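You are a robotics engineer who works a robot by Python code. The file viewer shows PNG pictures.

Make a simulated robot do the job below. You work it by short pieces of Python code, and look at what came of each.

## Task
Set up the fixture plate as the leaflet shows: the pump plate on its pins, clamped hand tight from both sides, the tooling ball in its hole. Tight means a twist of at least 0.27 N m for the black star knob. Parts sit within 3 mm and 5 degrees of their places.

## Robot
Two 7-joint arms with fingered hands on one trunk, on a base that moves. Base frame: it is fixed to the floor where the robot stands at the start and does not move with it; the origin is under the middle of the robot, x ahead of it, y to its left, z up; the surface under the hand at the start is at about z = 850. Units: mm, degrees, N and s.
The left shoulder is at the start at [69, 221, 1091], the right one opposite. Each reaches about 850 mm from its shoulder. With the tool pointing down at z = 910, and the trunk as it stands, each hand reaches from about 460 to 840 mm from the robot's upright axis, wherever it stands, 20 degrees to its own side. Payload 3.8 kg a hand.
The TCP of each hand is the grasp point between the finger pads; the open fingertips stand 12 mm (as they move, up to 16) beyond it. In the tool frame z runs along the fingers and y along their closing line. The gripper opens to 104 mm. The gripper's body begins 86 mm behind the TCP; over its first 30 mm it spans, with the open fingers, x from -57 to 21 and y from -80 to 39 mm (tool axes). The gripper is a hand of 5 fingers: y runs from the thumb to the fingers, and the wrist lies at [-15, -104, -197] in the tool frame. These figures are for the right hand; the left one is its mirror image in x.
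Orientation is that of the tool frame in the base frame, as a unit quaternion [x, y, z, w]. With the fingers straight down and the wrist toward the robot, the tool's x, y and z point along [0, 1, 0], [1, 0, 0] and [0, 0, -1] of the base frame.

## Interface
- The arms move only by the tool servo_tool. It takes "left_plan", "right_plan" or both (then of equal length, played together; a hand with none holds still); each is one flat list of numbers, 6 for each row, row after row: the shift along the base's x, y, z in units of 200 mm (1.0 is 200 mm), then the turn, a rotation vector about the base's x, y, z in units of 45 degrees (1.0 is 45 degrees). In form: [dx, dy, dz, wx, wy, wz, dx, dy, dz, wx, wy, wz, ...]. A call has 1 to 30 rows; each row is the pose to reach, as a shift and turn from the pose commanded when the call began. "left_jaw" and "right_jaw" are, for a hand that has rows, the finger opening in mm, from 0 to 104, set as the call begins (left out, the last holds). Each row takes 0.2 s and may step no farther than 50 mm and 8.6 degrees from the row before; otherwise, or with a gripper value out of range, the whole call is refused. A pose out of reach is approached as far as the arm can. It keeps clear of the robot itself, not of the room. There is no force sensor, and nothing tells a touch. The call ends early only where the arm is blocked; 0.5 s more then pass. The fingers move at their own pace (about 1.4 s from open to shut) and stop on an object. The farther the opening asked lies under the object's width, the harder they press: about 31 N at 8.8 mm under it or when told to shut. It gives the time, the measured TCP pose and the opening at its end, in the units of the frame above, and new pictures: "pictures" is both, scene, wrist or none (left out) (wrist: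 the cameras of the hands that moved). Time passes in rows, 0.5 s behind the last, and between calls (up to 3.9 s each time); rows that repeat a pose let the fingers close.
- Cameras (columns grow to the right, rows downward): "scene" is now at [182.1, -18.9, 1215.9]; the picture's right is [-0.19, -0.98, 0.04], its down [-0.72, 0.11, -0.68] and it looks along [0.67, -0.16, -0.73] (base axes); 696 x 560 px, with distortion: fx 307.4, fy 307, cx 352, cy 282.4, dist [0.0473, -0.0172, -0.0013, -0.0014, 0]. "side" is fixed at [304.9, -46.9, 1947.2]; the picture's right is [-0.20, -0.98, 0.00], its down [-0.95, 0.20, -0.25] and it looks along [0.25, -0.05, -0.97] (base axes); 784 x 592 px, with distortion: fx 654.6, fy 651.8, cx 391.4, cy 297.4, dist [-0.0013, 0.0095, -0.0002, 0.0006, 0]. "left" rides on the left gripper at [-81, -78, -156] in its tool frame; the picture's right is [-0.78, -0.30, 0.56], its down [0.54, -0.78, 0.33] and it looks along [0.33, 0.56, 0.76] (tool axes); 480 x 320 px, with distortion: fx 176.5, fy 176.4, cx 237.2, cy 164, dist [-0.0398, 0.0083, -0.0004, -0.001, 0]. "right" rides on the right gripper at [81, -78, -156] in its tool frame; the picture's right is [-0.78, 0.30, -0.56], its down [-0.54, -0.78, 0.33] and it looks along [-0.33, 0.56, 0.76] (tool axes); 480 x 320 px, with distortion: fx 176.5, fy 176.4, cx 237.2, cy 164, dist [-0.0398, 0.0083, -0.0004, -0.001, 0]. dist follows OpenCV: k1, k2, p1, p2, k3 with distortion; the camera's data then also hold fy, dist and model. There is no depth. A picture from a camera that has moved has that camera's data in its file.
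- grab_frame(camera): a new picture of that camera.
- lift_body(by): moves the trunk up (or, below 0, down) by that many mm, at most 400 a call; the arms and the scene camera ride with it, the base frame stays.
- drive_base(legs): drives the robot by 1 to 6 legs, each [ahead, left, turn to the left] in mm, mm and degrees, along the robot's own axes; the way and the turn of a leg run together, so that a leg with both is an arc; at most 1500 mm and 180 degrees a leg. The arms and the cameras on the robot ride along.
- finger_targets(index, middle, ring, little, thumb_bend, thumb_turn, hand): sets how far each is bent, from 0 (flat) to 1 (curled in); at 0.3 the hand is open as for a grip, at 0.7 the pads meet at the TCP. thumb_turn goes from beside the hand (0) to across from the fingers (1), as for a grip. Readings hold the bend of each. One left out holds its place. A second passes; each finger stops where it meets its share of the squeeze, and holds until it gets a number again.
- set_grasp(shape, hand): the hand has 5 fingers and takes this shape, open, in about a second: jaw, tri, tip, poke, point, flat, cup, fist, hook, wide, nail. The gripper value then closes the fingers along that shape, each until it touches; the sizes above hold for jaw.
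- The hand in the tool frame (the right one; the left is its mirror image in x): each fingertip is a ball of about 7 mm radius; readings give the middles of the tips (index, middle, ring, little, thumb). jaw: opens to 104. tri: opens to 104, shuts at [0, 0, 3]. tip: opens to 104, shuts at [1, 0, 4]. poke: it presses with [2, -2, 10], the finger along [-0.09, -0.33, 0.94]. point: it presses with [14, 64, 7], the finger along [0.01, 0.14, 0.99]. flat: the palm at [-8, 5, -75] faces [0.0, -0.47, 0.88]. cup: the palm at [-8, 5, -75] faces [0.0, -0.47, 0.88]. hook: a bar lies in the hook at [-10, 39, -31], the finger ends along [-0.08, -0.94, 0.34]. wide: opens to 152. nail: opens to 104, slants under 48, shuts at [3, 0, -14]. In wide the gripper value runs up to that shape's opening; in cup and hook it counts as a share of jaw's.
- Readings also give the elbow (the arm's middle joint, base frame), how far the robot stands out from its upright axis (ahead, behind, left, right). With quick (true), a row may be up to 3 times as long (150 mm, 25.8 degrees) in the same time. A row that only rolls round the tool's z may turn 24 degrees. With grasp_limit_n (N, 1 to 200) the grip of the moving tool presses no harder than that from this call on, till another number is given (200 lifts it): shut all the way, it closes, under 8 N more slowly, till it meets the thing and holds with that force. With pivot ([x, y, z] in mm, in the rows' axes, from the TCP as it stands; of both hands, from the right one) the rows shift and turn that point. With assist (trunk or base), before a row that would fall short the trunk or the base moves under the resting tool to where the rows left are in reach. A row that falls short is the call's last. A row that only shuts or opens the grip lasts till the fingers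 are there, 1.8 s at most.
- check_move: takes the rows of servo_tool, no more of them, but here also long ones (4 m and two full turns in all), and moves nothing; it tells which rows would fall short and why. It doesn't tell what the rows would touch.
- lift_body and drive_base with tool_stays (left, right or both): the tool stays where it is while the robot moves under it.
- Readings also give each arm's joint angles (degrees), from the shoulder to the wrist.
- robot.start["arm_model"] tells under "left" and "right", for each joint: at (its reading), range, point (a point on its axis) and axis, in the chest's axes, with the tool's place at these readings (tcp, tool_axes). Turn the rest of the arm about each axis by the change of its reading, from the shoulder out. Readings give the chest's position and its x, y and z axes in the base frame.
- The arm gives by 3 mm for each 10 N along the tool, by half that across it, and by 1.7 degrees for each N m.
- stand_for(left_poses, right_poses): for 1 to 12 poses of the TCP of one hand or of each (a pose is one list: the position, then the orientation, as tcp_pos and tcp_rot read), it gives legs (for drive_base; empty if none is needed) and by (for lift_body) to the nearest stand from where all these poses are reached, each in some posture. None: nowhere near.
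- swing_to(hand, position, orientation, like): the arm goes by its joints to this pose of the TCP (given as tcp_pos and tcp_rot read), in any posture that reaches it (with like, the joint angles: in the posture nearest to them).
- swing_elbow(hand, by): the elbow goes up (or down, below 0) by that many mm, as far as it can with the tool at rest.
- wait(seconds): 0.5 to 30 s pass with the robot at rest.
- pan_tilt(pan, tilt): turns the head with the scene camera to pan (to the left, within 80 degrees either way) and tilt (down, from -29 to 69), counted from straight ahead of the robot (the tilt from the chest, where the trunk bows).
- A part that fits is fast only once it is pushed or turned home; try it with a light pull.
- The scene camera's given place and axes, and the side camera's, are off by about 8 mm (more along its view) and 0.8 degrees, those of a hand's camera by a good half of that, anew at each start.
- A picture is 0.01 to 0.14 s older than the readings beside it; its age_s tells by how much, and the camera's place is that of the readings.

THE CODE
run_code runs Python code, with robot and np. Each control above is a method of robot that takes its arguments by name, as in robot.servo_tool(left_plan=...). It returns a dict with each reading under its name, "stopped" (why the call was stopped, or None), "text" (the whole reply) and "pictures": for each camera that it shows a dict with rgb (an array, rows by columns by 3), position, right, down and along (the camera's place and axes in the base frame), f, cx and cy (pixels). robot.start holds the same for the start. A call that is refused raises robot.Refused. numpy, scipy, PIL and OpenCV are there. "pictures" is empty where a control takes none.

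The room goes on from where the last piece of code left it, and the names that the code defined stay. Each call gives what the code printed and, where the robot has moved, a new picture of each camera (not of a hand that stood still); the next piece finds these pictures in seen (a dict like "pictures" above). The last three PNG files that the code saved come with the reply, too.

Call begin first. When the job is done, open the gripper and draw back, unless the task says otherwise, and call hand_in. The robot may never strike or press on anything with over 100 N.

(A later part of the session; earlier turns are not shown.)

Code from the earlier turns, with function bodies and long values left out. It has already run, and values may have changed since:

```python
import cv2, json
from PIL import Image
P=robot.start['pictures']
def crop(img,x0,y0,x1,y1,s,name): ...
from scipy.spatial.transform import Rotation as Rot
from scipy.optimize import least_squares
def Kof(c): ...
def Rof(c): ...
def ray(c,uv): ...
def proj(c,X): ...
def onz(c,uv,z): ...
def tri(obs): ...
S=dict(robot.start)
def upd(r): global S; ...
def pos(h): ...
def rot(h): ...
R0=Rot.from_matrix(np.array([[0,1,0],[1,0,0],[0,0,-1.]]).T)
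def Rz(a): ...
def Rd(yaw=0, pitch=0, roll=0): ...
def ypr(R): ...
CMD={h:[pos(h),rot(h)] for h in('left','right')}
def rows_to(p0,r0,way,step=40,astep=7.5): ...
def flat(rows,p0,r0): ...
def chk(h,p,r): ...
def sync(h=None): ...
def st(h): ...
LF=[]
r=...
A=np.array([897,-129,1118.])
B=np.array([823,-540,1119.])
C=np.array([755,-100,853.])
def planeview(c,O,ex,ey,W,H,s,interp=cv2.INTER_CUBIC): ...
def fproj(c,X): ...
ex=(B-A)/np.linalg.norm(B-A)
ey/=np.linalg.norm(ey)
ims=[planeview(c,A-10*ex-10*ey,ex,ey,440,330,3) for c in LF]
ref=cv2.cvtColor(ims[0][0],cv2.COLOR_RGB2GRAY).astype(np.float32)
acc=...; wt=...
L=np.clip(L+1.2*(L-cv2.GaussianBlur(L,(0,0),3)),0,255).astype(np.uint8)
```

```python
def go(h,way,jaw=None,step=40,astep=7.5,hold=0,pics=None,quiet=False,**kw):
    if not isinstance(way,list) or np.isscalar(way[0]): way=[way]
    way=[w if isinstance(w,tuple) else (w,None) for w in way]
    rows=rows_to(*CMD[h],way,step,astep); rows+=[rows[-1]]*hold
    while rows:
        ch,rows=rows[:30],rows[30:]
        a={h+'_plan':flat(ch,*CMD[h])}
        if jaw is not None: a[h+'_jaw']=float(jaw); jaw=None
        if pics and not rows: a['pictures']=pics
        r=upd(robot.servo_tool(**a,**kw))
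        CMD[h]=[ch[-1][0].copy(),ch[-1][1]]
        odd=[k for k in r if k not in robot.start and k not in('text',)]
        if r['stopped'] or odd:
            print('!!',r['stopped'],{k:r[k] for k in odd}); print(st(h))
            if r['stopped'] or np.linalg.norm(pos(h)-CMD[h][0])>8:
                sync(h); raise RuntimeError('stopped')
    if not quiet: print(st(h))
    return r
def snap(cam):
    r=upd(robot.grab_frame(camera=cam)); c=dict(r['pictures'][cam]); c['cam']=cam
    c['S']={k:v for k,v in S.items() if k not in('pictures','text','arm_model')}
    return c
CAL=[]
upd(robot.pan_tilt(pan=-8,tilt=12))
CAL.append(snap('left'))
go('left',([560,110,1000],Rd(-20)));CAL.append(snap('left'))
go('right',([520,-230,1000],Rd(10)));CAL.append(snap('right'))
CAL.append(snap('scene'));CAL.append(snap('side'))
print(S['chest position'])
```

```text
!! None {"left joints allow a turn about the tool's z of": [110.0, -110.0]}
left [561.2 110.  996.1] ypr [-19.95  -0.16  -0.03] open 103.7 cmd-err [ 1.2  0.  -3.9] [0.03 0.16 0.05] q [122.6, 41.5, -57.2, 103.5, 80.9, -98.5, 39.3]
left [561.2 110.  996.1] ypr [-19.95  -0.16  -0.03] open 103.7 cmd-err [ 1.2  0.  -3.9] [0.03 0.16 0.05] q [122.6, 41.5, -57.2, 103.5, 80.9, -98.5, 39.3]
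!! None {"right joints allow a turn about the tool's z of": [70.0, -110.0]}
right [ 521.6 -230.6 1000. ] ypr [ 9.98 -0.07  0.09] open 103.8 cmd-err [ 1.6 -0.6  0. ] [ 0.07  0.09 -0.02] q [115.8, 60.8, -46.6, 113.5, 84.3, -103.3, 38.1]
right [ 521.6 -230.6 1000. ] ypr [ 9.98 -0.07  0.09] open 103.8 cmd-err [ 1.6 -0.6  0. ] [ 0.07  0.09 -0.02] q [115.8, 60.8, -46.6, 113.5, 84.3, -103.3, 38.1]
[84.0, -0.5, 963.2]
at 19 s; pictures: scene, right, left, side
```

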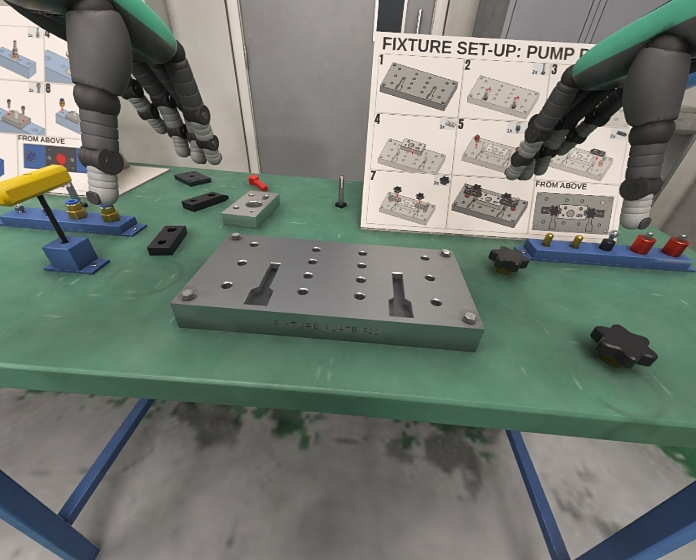

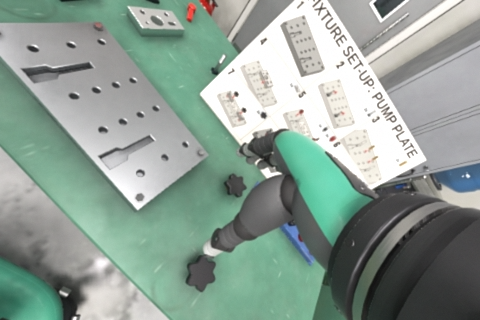

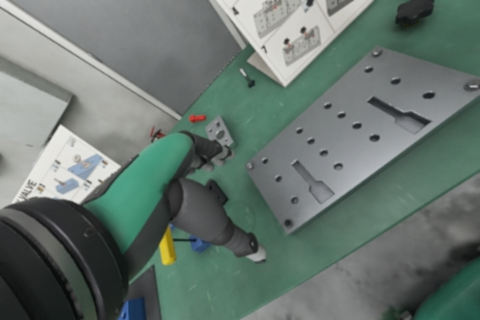

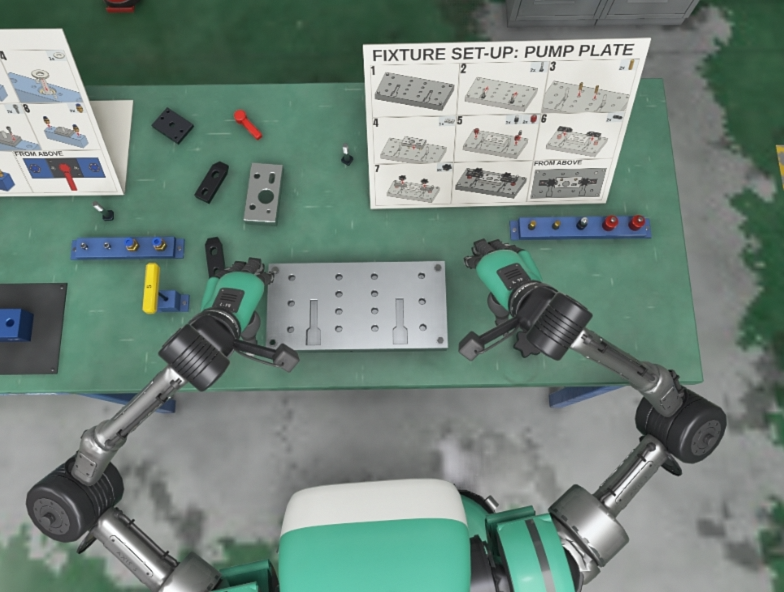

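```python
_go=go
def go(h,way,jaw=None,step=40,astep=7.5,hold=0,pics=None,quiet=False,tol=8,**kw):
    if not isinstance(way,list) or np.isscalar(way[0]): way=[way]
    way=[w if isinstance(w,tuple) else (w,None) for w in way]
    rows=rows_to(*CMD[h],way,step,astep); rows+=[rows[-1]]*hold
    while rows:
        ch,rows=rows[:30],rows[30:]
        a={h+'_plan':flat(ch,*CMD[h])}
        if jaw is not None: a[h+'_jaw']=float(jaw); jaw=None
        if pics and not rows: a['pictures']=pics
        r=upd(robot.servo_tool(**a,**kw))
        CMD[h]=[ch[-1][0].copy(),ch[-1][1]]
        odd=[k for k in r if k not in robot.start and 'joints allow' not in k]
        bad=r['stopped'] or np.linalg.norm(pos(h)-CMD[h][0])>tol
        if bad or odd:
            print('!!',r['stopped'],{k:r[k] for k in odd}); print(st(h))
            if bad:
                print(r['text'][:300]); sync(h); raise RuntimeError('stopped')
    if not quiet: print(st(h))
    return r
sync()
go('right',([480,-330,1020],Rd(0)))
for p,R in [([540,20,970],Rd(-20)),([540,40,960],Rd(-60)),([520,-20,965],Rd(10)),([570,-40,990],Rd(-35,-15)),([500,20,960],Rd(-11,15))]:
    go('left',(p,R),hold=1);CAL.append(snap('left'))
go('left',([520,150,1020],Rd(-20)))
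for p,R in [([520,-110,965],Rd(0)),([560,-130,960],Rd(45)),([500,-90,975],Rd(-25)),([570,-60,990],Rd(20,-15)),([490,-110,960],Rd(-5,15))]:
    go('right',(p,R),hold=1);CAL.append(snap('right'))
go('right',([480,-300,1020],Rd(0)))
for pan,tilt in [(-8,35),(20,25),(-35,25),(-8,0)]:
    upd(robot.pan_tilt(pan=pan,tilt=tilt));CAL.append(snap('scene'))
PC=np.array([574,-43,888.]);TH=-11.2
def topview(c,cen,W,H,s,th=None):
    th=TH if th is None else th
    ev=Rz(th).apply([1,0,0]);eu=Rz(th).apply([0,-1,0])
    return planeview(c,np.array(cen,float)-eu*W/2+ev*H/2,eu,-ev,W,H,s)[0]
def grid(ims,n,name):
    h=max(i.shape[0] for i in ims);w=max(i.shape[1] for i in ims)
    G=np.zeros((h*((len(ims)+n-1)//n),w*n,3),np.uint8)
    for k,i in enumerate(ims): G[k//n*h:k//n*h+i.shape[0],k%n*w:k%n*w+i.shape[1]]=i
    Image.fromarray(G).save(name)
grid([topview(c,PC,330,180,1.2) for c in CAL],4,'a.png')
```

```text
right [ 480.7 -328.6 1016.1] ypr [ 0.32  0.16 -0.  ] open 103.8 cmd-err [ 0.7  1.4 -3.9] [ 0.   -0.16  0.32] q [114.8, 75.7, -40.1, 114.5, 88.5, -106.9, 34.6]
left [543.3  19.6 972. ] ypr [-19.95  -0.16  -0.03] open 103.7 cmd-err [ 3.3 -0.4  2. ] [0.03 0.16 0.05] q [121.9, 30.1, -61.2, 105.6, 75.6, -98.4, 51.4]
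left [541.1  40.  961.8] ypr [-60.09  -0.     0.  ] open 103.7 cmd-err [1.1 0.  1.8] [-0.   -0.   -0.09] q [113.6, 35.5, -53.8, 100.5, 93.2, -88.8, 6.0]
left [523.4 -19.9 965.8] ypr [ 9.98  0.24 -0.1 ] open 103.7 cmd-err [3.4 0.1 0.8] [-0.06 -0.25 -0.02] q [139.6, 19.7, -79.3, 101.6, 80.3, -104.6, 88.1]
left [572.7 -39.8 990.6] ypr [-35.34 -15.11  -0.21] open 103.7 cmd-err [2.7 0.2 0.6] [-0.11  0.21 -0.34] q [136.6, 12.4, -75.7, 70.7, 96.0, -95.1, 26.7]
left [502.8  19.4 959.9] ypr [-11.15  14.87  -0.18] open 103.7 cmd-err [ 2.8 -0.6 -0.1] [-0.15  0.16 -0.15] q [137.4, 39.5, -76.7, 126.5, 71.0, -89.6, 76.5]
left [ 521.6  150.5 1022.2] ypr [-20.52  -0.32  -0.06] open 103.7 cmd-err [1.6 0.5 2.2] [ 0.06  0.32 -0.52] q [136.9, 53.3, -67.9, 108.3, 94.5, -94.3, 37.9]
right [ 519.7 -108.5  962.7] ypr [ 0.24 -0.    0.  ] open 103.8 cmd-err [-0.3  1.5 -2.3] [-0.    0.    0.24] q [125.6, 44.6, -64.0, 117.2, 77.7, -104.6, 66.9]
right [ 559.7 -129.   958.7] ypr [44.87  0.24 -0.27] open 103.8 cmd-err [-0.3  1.  -1.3] [-0.03 -0.36 -0.13] q [117.7, 50.3, -58.0, 104.1, 94.3, -86.7, 11.1]
right [500.9 -91.1 972.7] ypr [-25.07   0.12   0.19] open 103.8 cmd-err [ 0.9 -1.1 -2.3] [ 0.12 -0.19 -0.07] q [145.7, 36.3, -82.3, 113.3, 87.1, -110.8, 96.7]
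right [569.7 -60.5 987.6] ypr [ 20.04 -14.84   0.14] open 103.8 cmd-err [-0.3 -0.5 -2.4] [ 0.19 -0.1   0.03] q [141.2, 29.6, -81.4, 84.7, 98.5, -95.8, 37.9]
right [ 491.  -109.9  958.3] ypr [-4.75 15.3  -0.02] open 103.8 cmd-err [ 1.   0.1 -1.7] [-0.04 -0.29  0.25] q [146.5, 51.6, -82.9, 134.0, 74.9, -96.1, 84.3]
right [ 479.5 -300.5 1018.7] ypr [0.   0.24 0.08] open 103.8 cmd-err [-0.5 -0.5 -1.3] [ 0.08 -0.24 -0.  ] q [147.1, 76.3, -74.3, 115.6, 94.3, -100.9, 39.6]
at 48 s; pictures: scene, right, left, side, a.png
```

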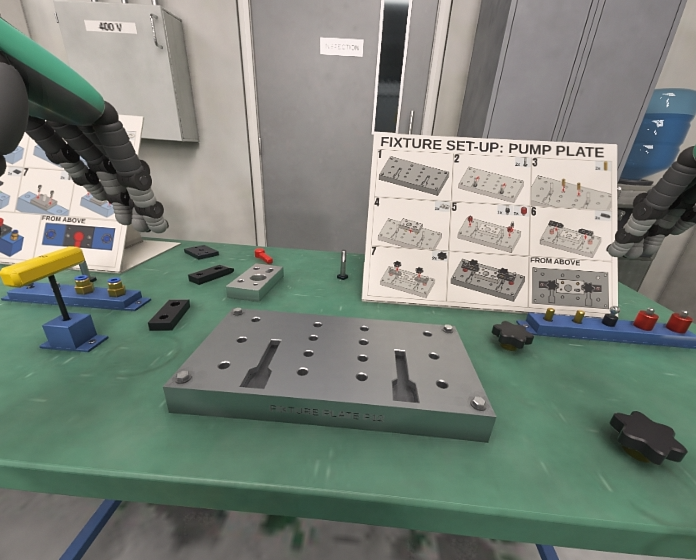

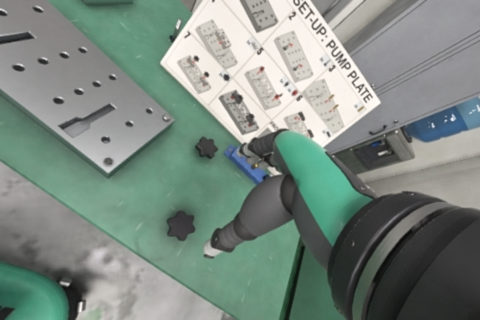

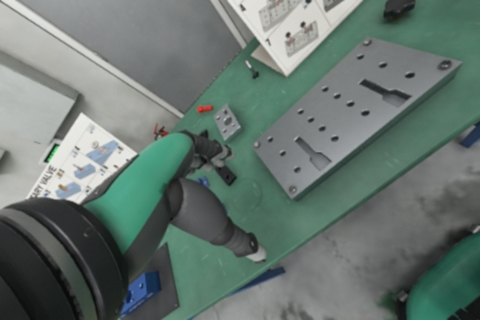

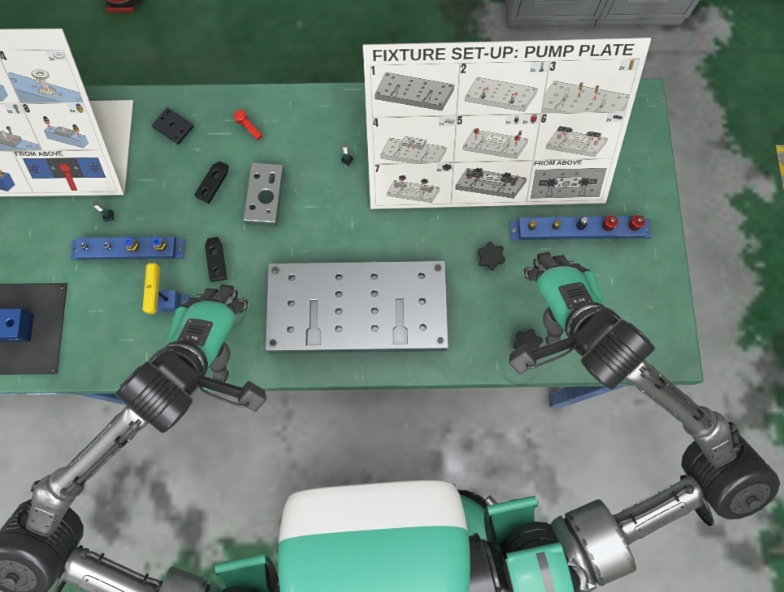

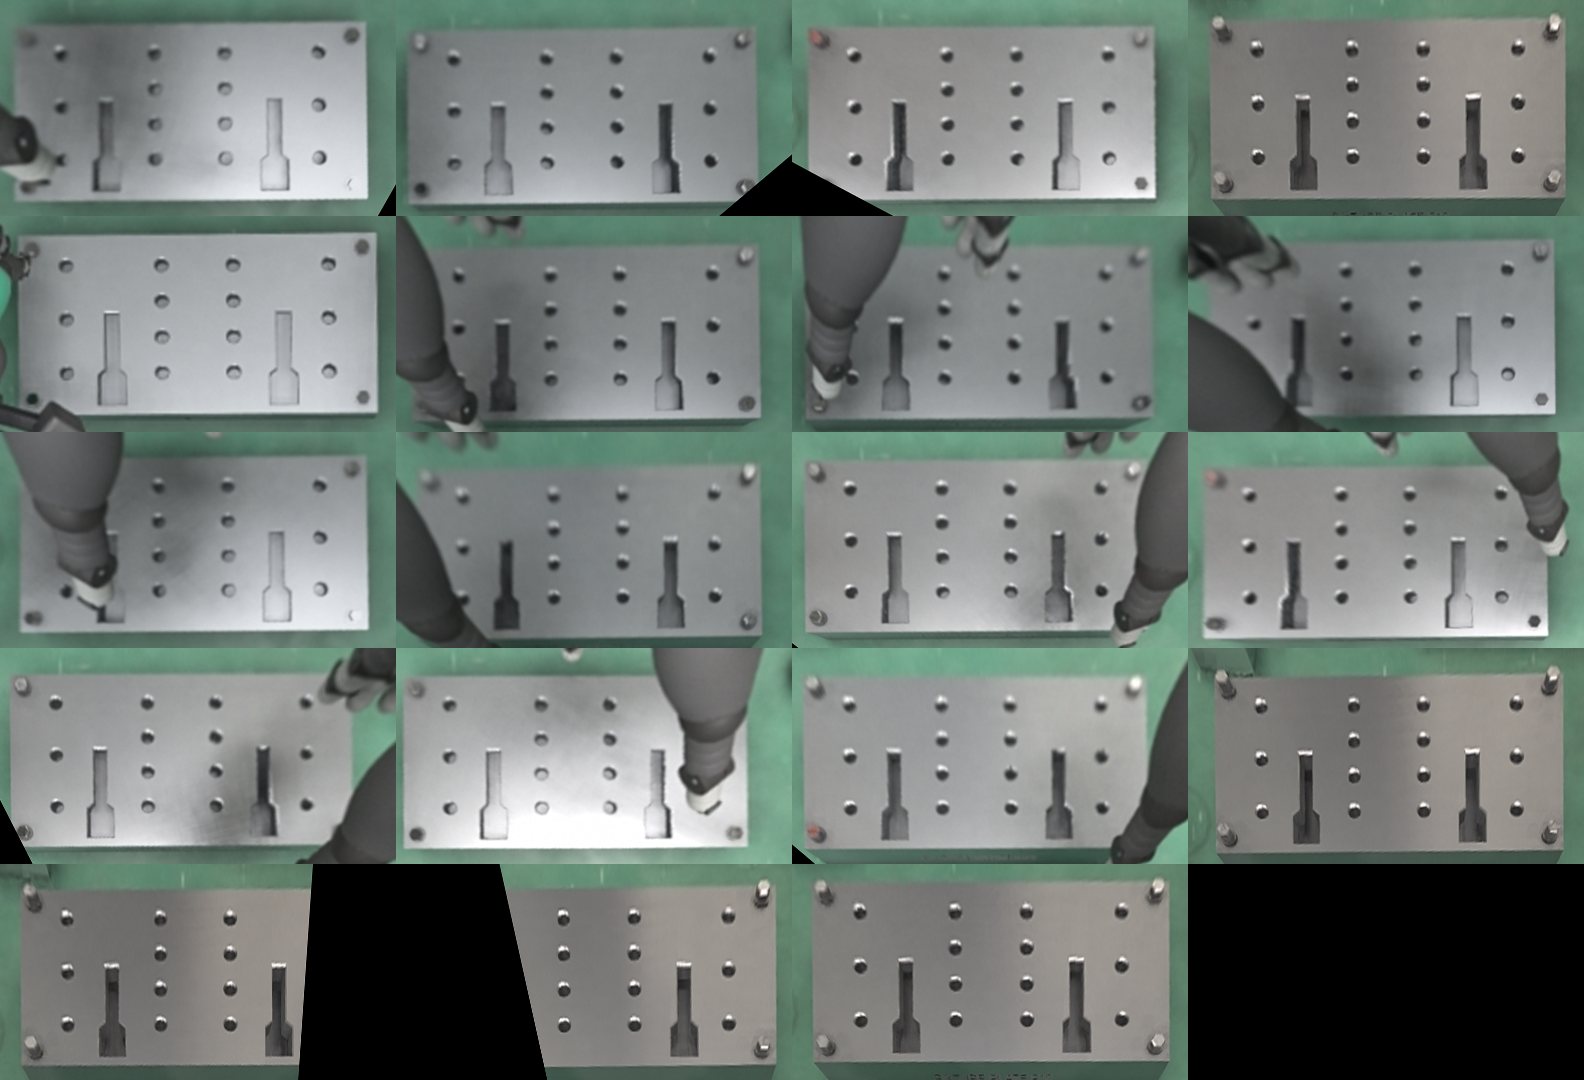

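```python
grid([topview(CAL[i],PC+Rz(TH).apply([0,-65,0]),180,165,4) for i in (4,11,15,17)],2,'a.png')
for i,c in enumerate(CAL): print(i,c['cam'],c['position'],c['age_s'],c['S']['chest position'],c['S']['robot x, y, heading'])
```

```text
0 left [ 511.7  -74.6 1225. ] 0.046 [87.7, 0.9, 959.4] [0.6, -3.8, -0.0]
1 left [ 462.2   60.  1153. ] 0.044 [87.1, 0.2, 961.8] [0.6, -3.8, -0.0]
2 right [ 432.2 -164.9 1154.4] 0.044 [84.0, -0.5, 963.2] [0.6, -3.8, -0.0]
3 scene [ 281.5  -14.8 1082.2] 0.044 [84.0, -0.5, 963.2] [0.6, -3.8, -0.0]
4 side [ 304.9  -46.9 1947.2] 0.05 [84.0, -0.5, 963.2] [0.6, -3.8, -0.0]
5 left [ 441.2  -29.2 1127.1] 0.028 [84.1, -0.3, 963.2] [0.6, -3.8, -0.0]
6 left [ 433.2   66.6 1117.8] 0.035 [85.7, 1.1, 962.6] [0.6, -3.8, -0.0]
7 left [ 459.5 -112.6 1122.3] 0.046 [87.0, 0.4, 963.0] [0.4, -3.8, -0.0]
8 left [ 498.8  -86.3 1160.9] 0.038 [87.6, 0.9, 960.3] [0.6, -3.8, -0.0]
9 left [ 374.   -37.7 1090.8] 0.028 [87.6, 0.7, 960.3] [0.6, -3.8, -0.0]
10 right [ 443.5  -28.3 1118.8] 0.035 [87.6, -0.4, 964.0] [0.6, -3.8, -0.0]
11 right [ 446.5 -125.6 1115.8] 0.042 [87.1, -0.8, 959.9] [0.5, -3.8, -0.0]
12 right [ 465.    17.4 1129.4] 0.037 [86.4, -0.2, 961.2] [0.6, -3.8, -0.0]
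13 right [ 510.6    5.4 1159.5] 0.028 [89.5, 0.2, 955.7] [0.6, -3.8, -0.0]
14 right [ 383.1  -18.7 1089.4] 0.052 [88.6, -0.6, 959.5] [0.6, -3.8, -0.0]
15 scene [ 262.1  -13.6 1041. ] 0.05 [88.8, -0.7, 959.1] [0.6, -3.8, -0.0]
16 scene [ 268.9   34.7 1056.8] 0.052 [88.8, -0.7, 959.1] [0.6, -3.8, -0.0]
17 scene [ 257.7  -58.4 1061.8] 0.032 [88.8, -0.7, 959.1] [0.6, -3.8, -0.0]
18 scene [ 290.9  -13.8 1096.3] 0.047 [88.8, -0.7, 959.1] [0.6, -3.8, -0.0]
at 48 s; pictures: a.png
```

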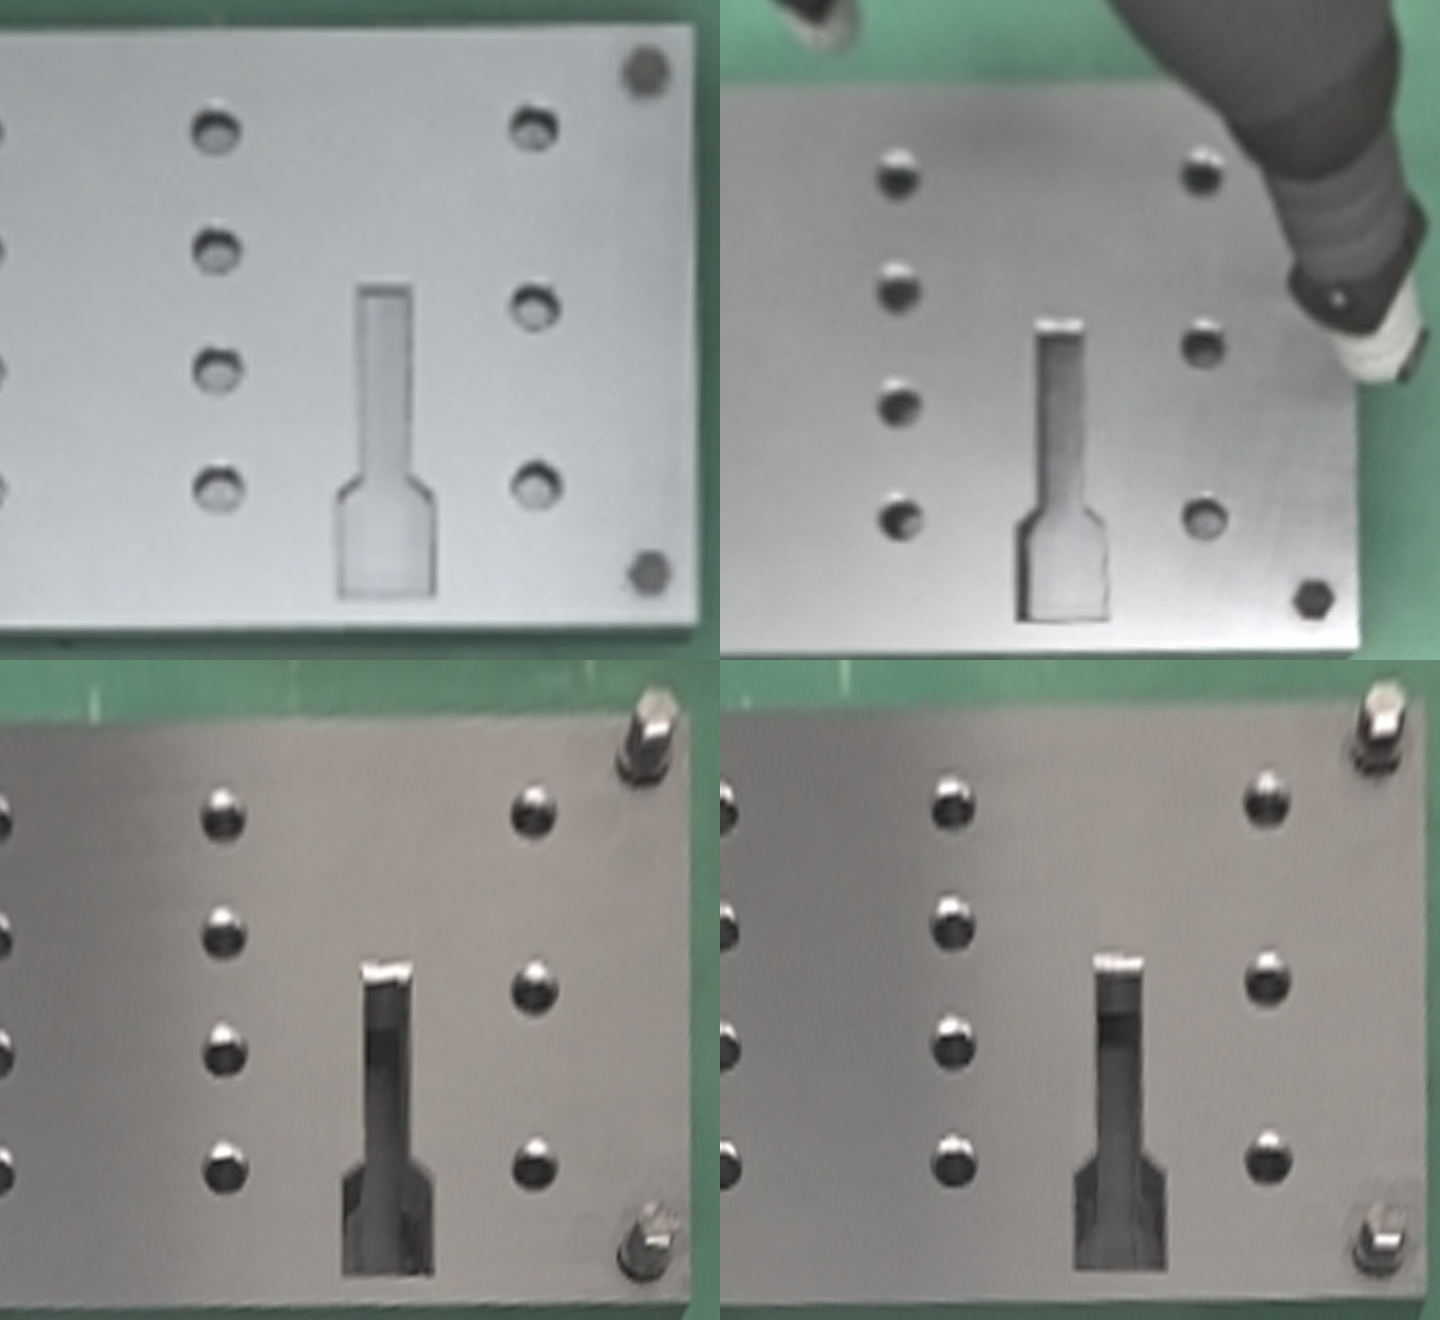

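```python
from scipy import ndimage as ndi
HOLES=np.array([(u,v) for u in(-30,30) for v in(50,20,-10,-40)]+[(u,v) for u in(-110,110) for v in(50,5,-40)],float)
def W(u,v,z=0,pc=None,th=None):
    pc=PC if pc is None else pc; th=TH if th is None else th
    return pc+Rz(th).apply(np.stack(np.broadcast_arrays(v,-np.array(u,float),z),-1).astype(float))
def toP(X):
    d=Rz(-TH).apply(np.array(X,float)-PC); return np.stack([-d[...,1],d[...,0],d[...,2]],-1)
def detect_holes(c,s=3,search=14,holes=None):
    holes=HOLES if holes is None else holes
    Wd,Hd=340,190
    im=topview(c,PC,Wd,Hd,s); g=cv2.cvtColor(im,cv2.COLOR_RGB2GRAY)
    bg=cv2.medianBlur(g,int(26*s)|1).astype(np.float32); d=np.abs(g-bg)/(bg+10)
    d=np.minimum(d,0.16)
    yy,xx=np.mgrid[-10*s:10*s+1,-10*s:10*s+1]; rr=np.hypot(xx,yy)/s
    k1=((rr>3.5)&(rr<6.3)).astype(np.float32);k2=((rr>7)&(rr<9.5)).astype(np.float32)
    sc_=cv2.filter2D(d,-1,k1/k1.sum()-k2/k2.sum())
    scb=cv2.dilate(sc_,np.ones((5,5)))
    best=(-1e9,)
    for k in np.arange(0.94,1.061,0.01):
        for a in(-1,0,1):
            q=Rz(a).apply(np.c_[holes*k,np.zeros(len(holes))])[:,:2]
            px=np.round(np.c_[Wd/2+q[:,0],Hd/2-q[:,1]]*s).astype(int);n=search*s
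            T=sum(scb[y-n:y+n+1,x-n:x+n+1] for x,y in px)
            j=np.unravel_index(T.argmax(),T.shape)
            if T.max()>best[0]: best=(T.max(),px+[j[1]-n,j[0]-n])
    out=[]
    for i,(x,y) in enumerate(best[1]):
        n=3*s;T=sc_[y-n:y+n+1,x-n:x+n+1];j=np.unravel_index(T.argmax(),T.shape)
        if T.max()<0.045 or min(j)==0 or max(j)==2*n: continue
        w=np.maximum(T-0.85*T.max(),0);cy,cx=ndi.center_of_mass(w)
        u=(x-n+cx)/s-Wd/2;v=Hd/2-(y-n+cy)/s
        uv=fproj(c,W(u,v))[0]
        if 4<uv[0]<c['rgb'].shape[1]-4 and 4<uv[1]<c['rgb'].shape[0]-4: out.append((i,uv))
    return out
def adj(c,x):
    # x: rotvec(deg) and shift(mm), both in the camera's own axes
    R=Rof(c);R2=R@Rot.from_rotvec(np.radians(x[:3])).as_matrix()
    d=dict(c);d['position']=c['position']+R@x[3:6];d['right'],d['down'],d['along']=R2.T;return d
for c in CAL: c['h']=detect_holes(c)
print([len(c['h']) for c in CAL])
cams=['left','right','scene','side']
def res(x,verbose=False):
    pc=x[:3];th=x[3];H=HOLES+x[4:32].reshape(-1,2);out=[x[4:32]/0.15*0.3]
    for i,k in enumerate(cams): out.append(x[32+6*i:38+6*i]/np.array([.5,.5,.5,5,5,5] if i<2 else [.8,.8,.8,8,8,12])*0.3)
    for j,c in enumerate(CAL):
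        i=cams.index(c['cam']);e=x[56+6*j:62+6*j]
        cc=adj(c,x[32+6*i:38+6*i]+e);out.append(e/np.array([.12,.12,.12,.6,.6,.6])*0.3)
        idx=[a for a,b in c['h']];uv=np.array([b for a,b in c['h']])
        r=fproj(cc,W(H[idx,0],H[idx,1],0,pc,th))-uv;out.append(r.ravel())
        if verbose: print(j,c['cam'],np.sqrt((r**2).mean()).round(2),e)
    return np.concatenate(out)
x0=np.r_[PC,TH,np.zeros(28+24+6*len(CAL))]
sol=least_squares(res,x0,loss='soft_l1',f_scale=0.5);x=sol.x;res(x,True)
print(x[:4]);print(x[4:32].reshape(-1,2).T);print(x[32:56].reshape(4,6))
print('sd',np.sqrt(np.diag(np.linalg.inv(sol.jac.T@sol.jac)))[[0,1,2,3]+list(range(32,44))]*0.3)
```

```text
[14, 14, 14, 14, 14, 14, 13, 12, 12, 14, 14, 14, 14, 11, 14, 14, 11, 11, 14]
0 left 0.16 [0.06 0.07 0.04 0.3  0.08 0.37]
1 left 0.13 [ 0.07  0.01  0.    0.07 -0.52  0.24]
2 right 0.11 [ 0.07 -0.04 -0.02  0.02 -0.37 -0.19]
3 scene 0.07 [-0.01 -0.01  0.01 -0.17  0.05  0.21]
4 side 0.09 [-0.   -0.   -0.   -0.01  0.01  0.  ]
5 left 0.26 [ 0.04 -0.04 -0.11 -0.01 -0.76  0.18]
6 left 0.17 [-0.02  0.05 -0.11  0.36  0.05 -0.15]
7 left 0.13 [-0.18  0.02 -0.01  0.12  0.56 -0.18]
8 left 0.21 [-0.05 -0.03  0.08 -0.36  0.39 -0.07]
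9 left 0.13 [ 0.05 -0.13  0.07 -0.48  0.11 -0.42]
10 right 0.08 [-0.   -0.07  0.03 -0.26 -0.06 -0.33]
11 right 0.13 [-0.04  0.03  0.01  0.15  0.29  0.51]
12 right 0.11 [ 0.04  0.17  0.08  0.7  -0.45  0.14]
13 right 0.1 [-0.08 -0.01 -0.04 -0.06  0.4   0.23]
14 right 0.12 [-0.   -0.04 -0.09 -0.4   0.22 -0.42]
15 scene 0.04 [ 0.03  0.01 -0.    0.04 -0.02 -0.11]
16 scene 0.06 [-0.03  0.04  0.    0.11 -0.01 -0.01]
17 scene 0.07 [ 0.03 -0.04 -0.    0.09 -0.04 -0.19]
18 scene 0.06 [-0.02 -0.01 -0.01 -0.09  0.05  0.09]
[573.42 -35.55 880.82 -10.61]
[[ 0.01  0.01  0.02  0.04 -0.02  0.03 -0.    0.05 -0.04  0.01  0.02 -0.09 -0.04 -0.02]
 [ 0.1   0.11 -0.01 -0.08  0.    0.02 -0.03 -0.09  0.    0.04 -0.04  0.07  0.   -0.1 ]]
[[ 0.18 -0.53 -0.22  2.45  1.29 -2.84]
 [-0.15  0.23 -0.41  4.27  4.01 -5.32]
 [-0.26 -0.3  -0.22 -6.52  4.53 -2.28]
 [-0.12 -0.2  -0.13 -2.25  1.16  0.48]]
sd [0.56 0.63 1.09 0.14 0.15 0.14 0.13 1.01 0.99 0.94 0.14 0.14 0.13 0.99 0.95 0.97]
at 48 s; pictures: none, as the robot has not moved
```

```python
PC=x[:3].copy();TH=float(x[3]);CE={k:x[32+6*i:38+6*i].copy() for i,k in enumerate(cams)}
def fix(c):
    if c.get('fixed'): return c
    d=adj(c,CE[c['cam']]);d['fixed']=True;return d
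_snap=snap
def snap(cam): return fix(_snap(cam))
CALF=[dict(adj(c,CE[c['cam']]+x[56+6*j:62+6*j]),fixed=True) for j,c in enumerate(CAL)]
for k in P: P[k]['cam']=k
def ticks(im,x0,y0,s,step=10,lab=20,col=(255,255,0),lines=False):
    # picture with x0 at left edge, y0 at top edge (y falls downward)
    im=np.ascontiguousarray(im);H,Wd=im.shape[:2]
    for a in np.arange(np.ceil(x0/step)*step,x0+Wd/s,step):
        p=int(round((a-x0)*s));cv2.line(im,(p,H-(H if lines else 7)),(p,H),col,1)
        if a%lab==0: cv2.putText(im,str(int(a)),(p-12,H-10),0,0.4,col,1,cv2.LINE_AA)
    for b in np.arange(np.floor(y0/step)*step,y0-H/s,-step):
        p=int(round((y0-b)*s));cv2.line(im,(0,p),(Wd if lines else 7,p),col,1)
        if b%lab==0: cv2.putText(im,str(int(b)),(9,p+4),0,0.4,col,1,cv2.LINE_AA)
    return im
def tv(c,u,v,z,Wd,H,s,**k):
    return ticks(topview(c,W(u,v,z),Wd,H,s),u-Wd/2,v+H/2,s,**k)
def ev(c,u,v,z,Wd,H,s,ang=None,**k):
    # upright plane through the plate point (u,v), facing the camera; x axis = offset to the right, y axis = height over the plate top
    X=W(u,v,z);d=X-c['position'];d[2]=0;d/=np.linalg.norm(d)
    if ang is not None: d=Rz(TH+ang).apply([1,0,0])
    e=np.array([d[1],-d[0],0]);up=np.array([0,0,1.])
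    return ticks(planeview(c,X-e*Wd/2+up*H/2,e,-up,Wd,H,s)[0],-Wd/2,z+H/2,s,**k)
SIDE=snap('side')
Image.fromarray(tv(SIDE,-240,220,-15,480,260,3.2)).save('a.png')
Image.fromarray(tv(SIDE,340,60,0,340,260,4)).save('b.png')
```

```text
at 48 s; pictures: a.png, b.png
```

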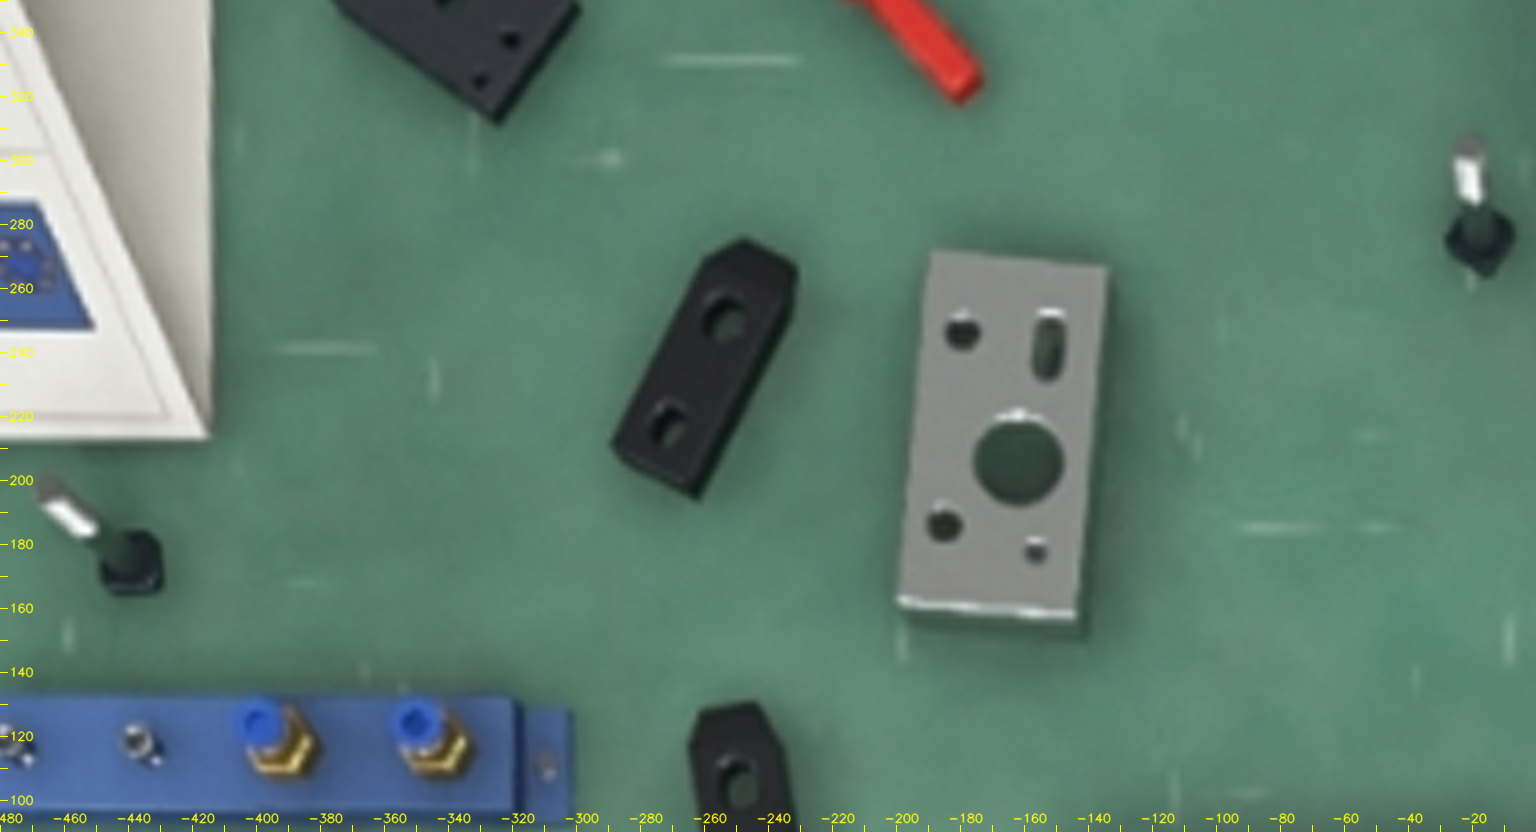

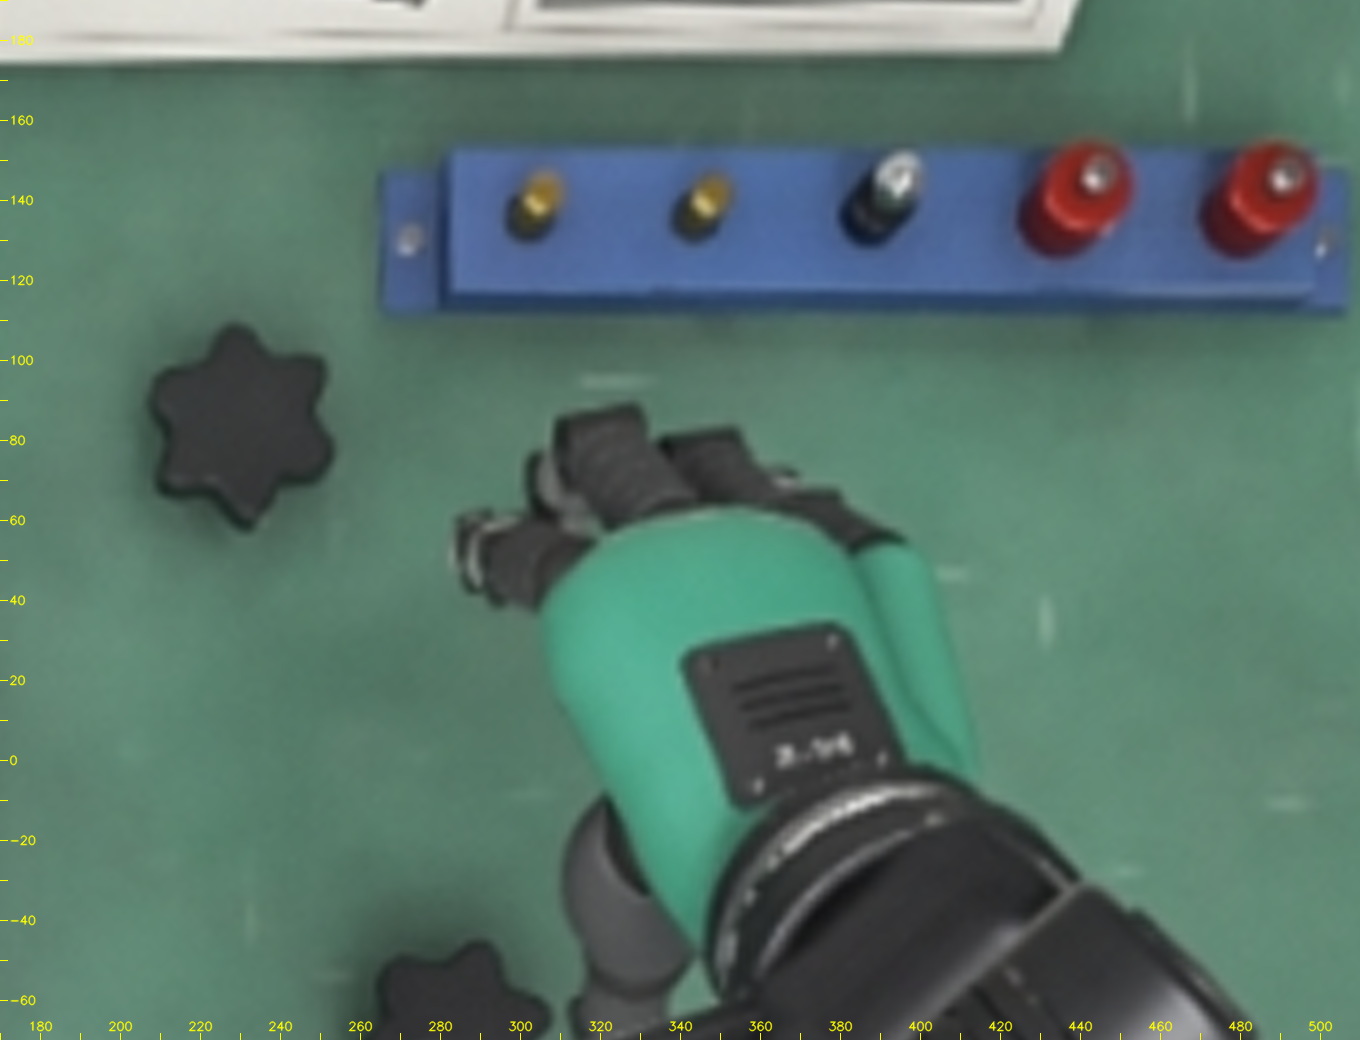

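```python
def head(pan,tilt):
    r=upd(robot.pan_tilt(pan=pan,tilt=tilt));c=dict(r['pictures']['scene']);c['cam']='scene';c['S']={k:v for k,v in S.items() if k not in('pictures','text','arm_model')};return fix(c)
def avg(ims,sh=0.8,sig=4,gam=1.0):
    L=np.mean([i.astype(float) for i in ims],0)
    L=np.clip(L+sh*(L-cv2.GaussianBlur(L,(0,0),sig)),0,255)
    return (255*(L/255)**gam).astype(np.uint8)
H1=[head(p,t) for p,t in[(-4,22),(-5,24),(-3.5,20),(-6,26)]]
H2=[head(p,t) for p,t in[(33,22),(32,24),(34,20),(31,26)]]
grid([avg([ev(c,-17,270,5,60,90,7) for c in H2],gam=.7),avg([ev(c,227,83,-5,80,90,7) for c in H1],gam=.6),avg([ev(c,280,-70,-5,80,90,7) for c in CALF[17:18]],gam=.6)],3,'a.png')
H3=[head(p,t) for p,t in[(-12,22),(-13,24),(-14,20),(-15,26)]]
Image.fromarray(avg([ev(c,385,131,5,240,90,6,ang=0) for c in H3],gam=.7)).save('b.png')
```

```text
at 62 s; pictures: scene, side, a.png, b.png
```

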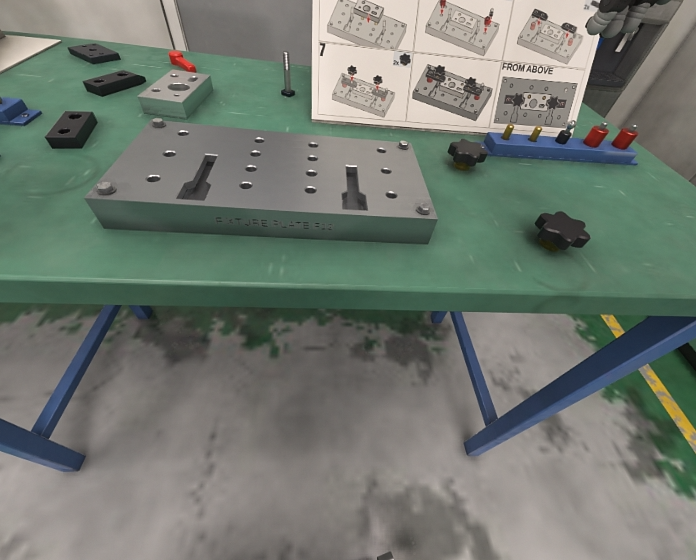

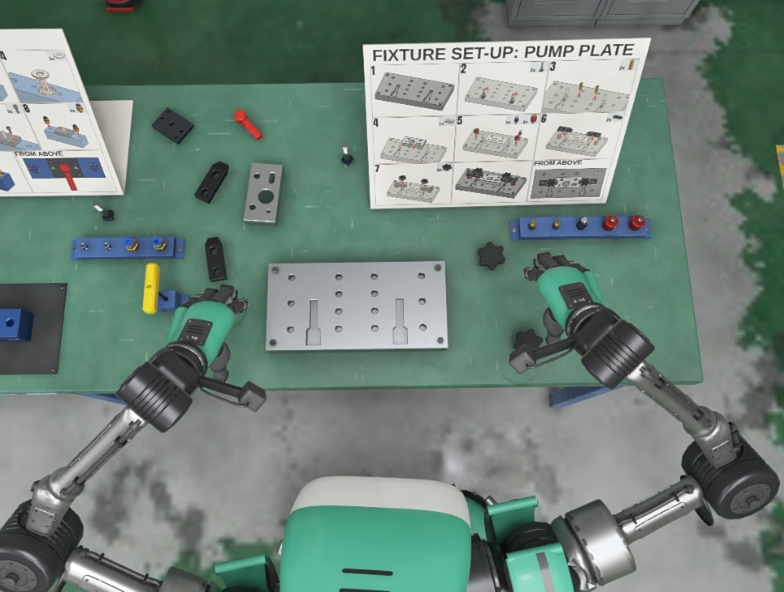

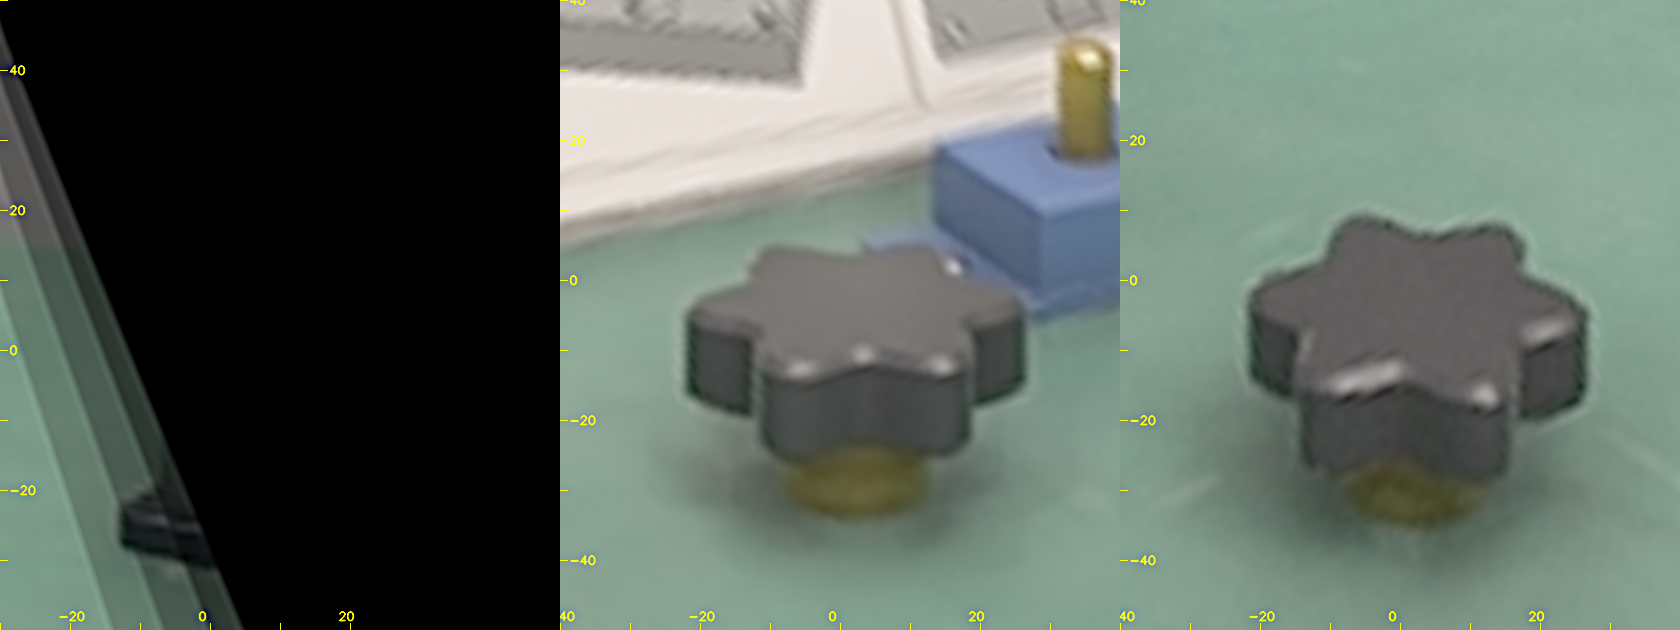

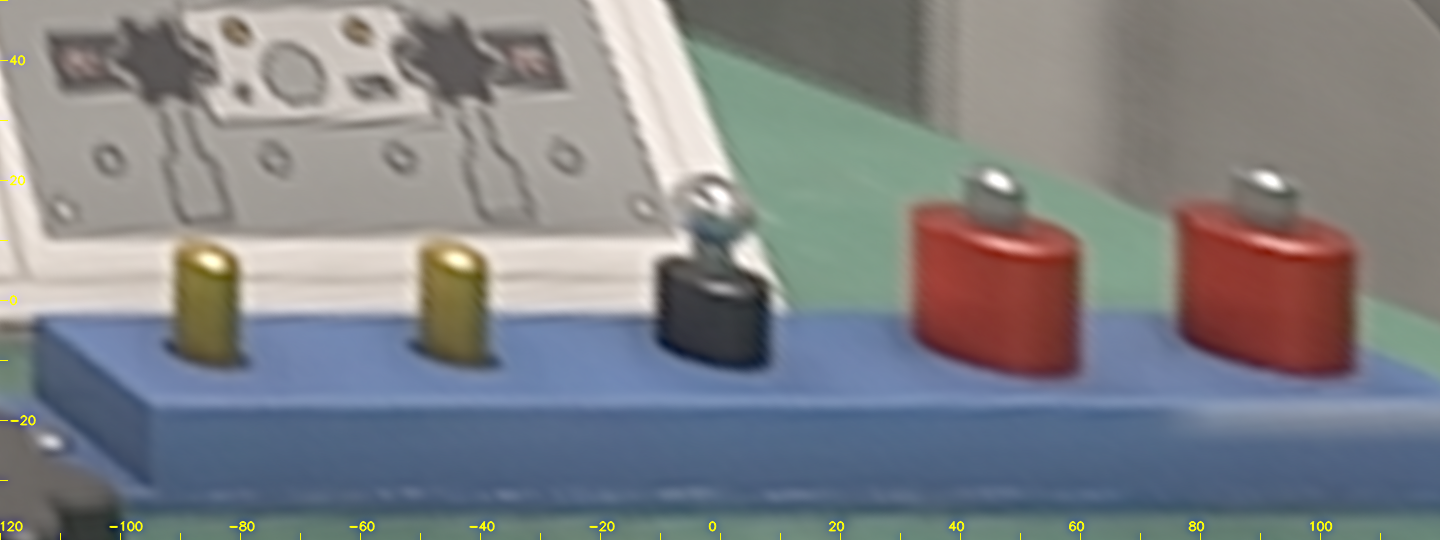

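```python
H2=[head(p,t) for p,t in[(22,22),(23,24),(24,20),(21,26)]]
H4=[head(p,t) for p,t in[(5,22),(6,24),(4,20),(3,26)]]
grid([avg([ev(c,-17,270,5,60,90,8) for c in H2],gam=.6),avg([ev(c,-437,171,5,60,90,8) for c in H4],gam=.6),avg([tv(SIDE,-17,275,-25,60,90,8)],gam=.5)],3,'a.png')
def ck(h,u,v,z,yaw,pitch=0):
    t=chk(h,W(u,v,z),Rd(TH+yaw,pitch))['text'].split('\n')[0];print(h,(u,v,z,yaw,pitch),W(u,v,z),t[:260])
ck('left',-17,270,25,-45);ck('left',-17,270,25,-20);ck('left',-17,270,25,-45,20);ck('left',-437,171,25,0);ck('left',-437,171,25,20);ck('left',-165,210,-10,-90);ck('left',-165,210,-10,0);ck('left',-165,210,-10,90);ck('left',-258,232,-20,-28-90);ck('left',-258,232,-20,-28+90);ck('right',475,133,5,0)
```

```text
left (-17, 270, 25, -45, 0) [841.93 -68.55 905.82] left hand would fall short: row 1 (row 1: the arm is stretched; short by 105.0 mm and 9.0 degrees; no clear posture reaches the last pose from here; it does with the base 200.0 mm ahead and 0.0 to the left; with assist the robot looks for a place from which th
left (-17, 270, 25, -20, 0) [841.93 -68.55 905.82] left hand would fall short: row 1 (row 1: the arm is stretched; short by 86.0 mm and 2.0 degrees; no clear posture reaches the last pose from here; it does with the base 200.0 mm ahead and 0.0 to the left; with assist the robot looks for a place from which the
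left (-17, 270, 25, -45, 20) [841.93 -68.55 905.82] left hand would fall short: row 1 (row 1: the arm is stretched; short by 49.0 mm and 5.0 degrees; no clear posture reaches the last pose from here; it does with the base 100.0 mm ahead and 0.0 to the left; with assist the robot looks for a place from which the
left (-437, 171, 25, 0, 0) [821.96 362.5  905.82] left hand would fall short: row 1 (row 1: the arm is stretched; short by 29.0 mm and 1.0 degrees; no clear posture reaches the last pose from here; it does with the base 100.0 mm ahead and 0.0 to the left; it does with the tool turned by [17.0, -25.0, 0.0] deg
left (-437, 171, 25, 20, 0) [821.96 362.5  905.82] left hand would fall short: row 1 (row 1: the arm is stretched; short by 12.0 mm and 1.0 degrees; no clear posture reaches the last pose from here; it does with the base 100.0 mm ahead and 0.0 to the left; it does with the tool turned by [2.0, -15.0, 0.0] degr
left (-165, 210, -10, -90, 0) [810.21  87.97 870.82] left hand would fall short: row 1 (row 1: the arm is stretched; short by 93.0 mm and 22.0 degrees; no clear posture reaches the last pose from here; it does with the base 200.0 mm ahead and 0.0 to the left; with assist the robot looks for a place from which th
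left (-165, 210, -10, 0, 0) [810.21  87.97 870.82] every row is in reach
left (-165, 210, -10, 90, 0) [810.21  87.97 870.82] left hand would fall short: row 1 (row 1: the arm is stretched; short by 63.0 mm and 19.0 degrees; no clear posture reaches the last pose from here; it does with the base 200.0 mm ahead and 0.0 to the left; with assist the robot looks for a place from which th
left (-258, 232, -20, -118, 0) [848.96 175.32 860.82] left hand would fall short: row 1 (row 1: the arm is stretched; short by 152.0 mm and 45.0 degrees; no clear posture reaches the last pose from here; it does with the base 300.0 mm ahead and 0.0 to the left; with assist the robot looks for a place from which t
left (-258, 232, -20, 62, 0) [848.96 175.32 860.82] left hand would fall short: row 1 (row 1: the arm is stretched; short by 46.0 mm and 9.0 degrees; no clear posture reaches the last pose from here; it does with the base 100.0 mm ahead and 0.0 to the left; it does with the tool turned by [3.0, -30.0, 0.0] degr
right (475, 133, 5, 0, 0) [ 616.68 -526.91  885.82] every row is in reach
at 71 s; pictures: scene, side, a.png
```

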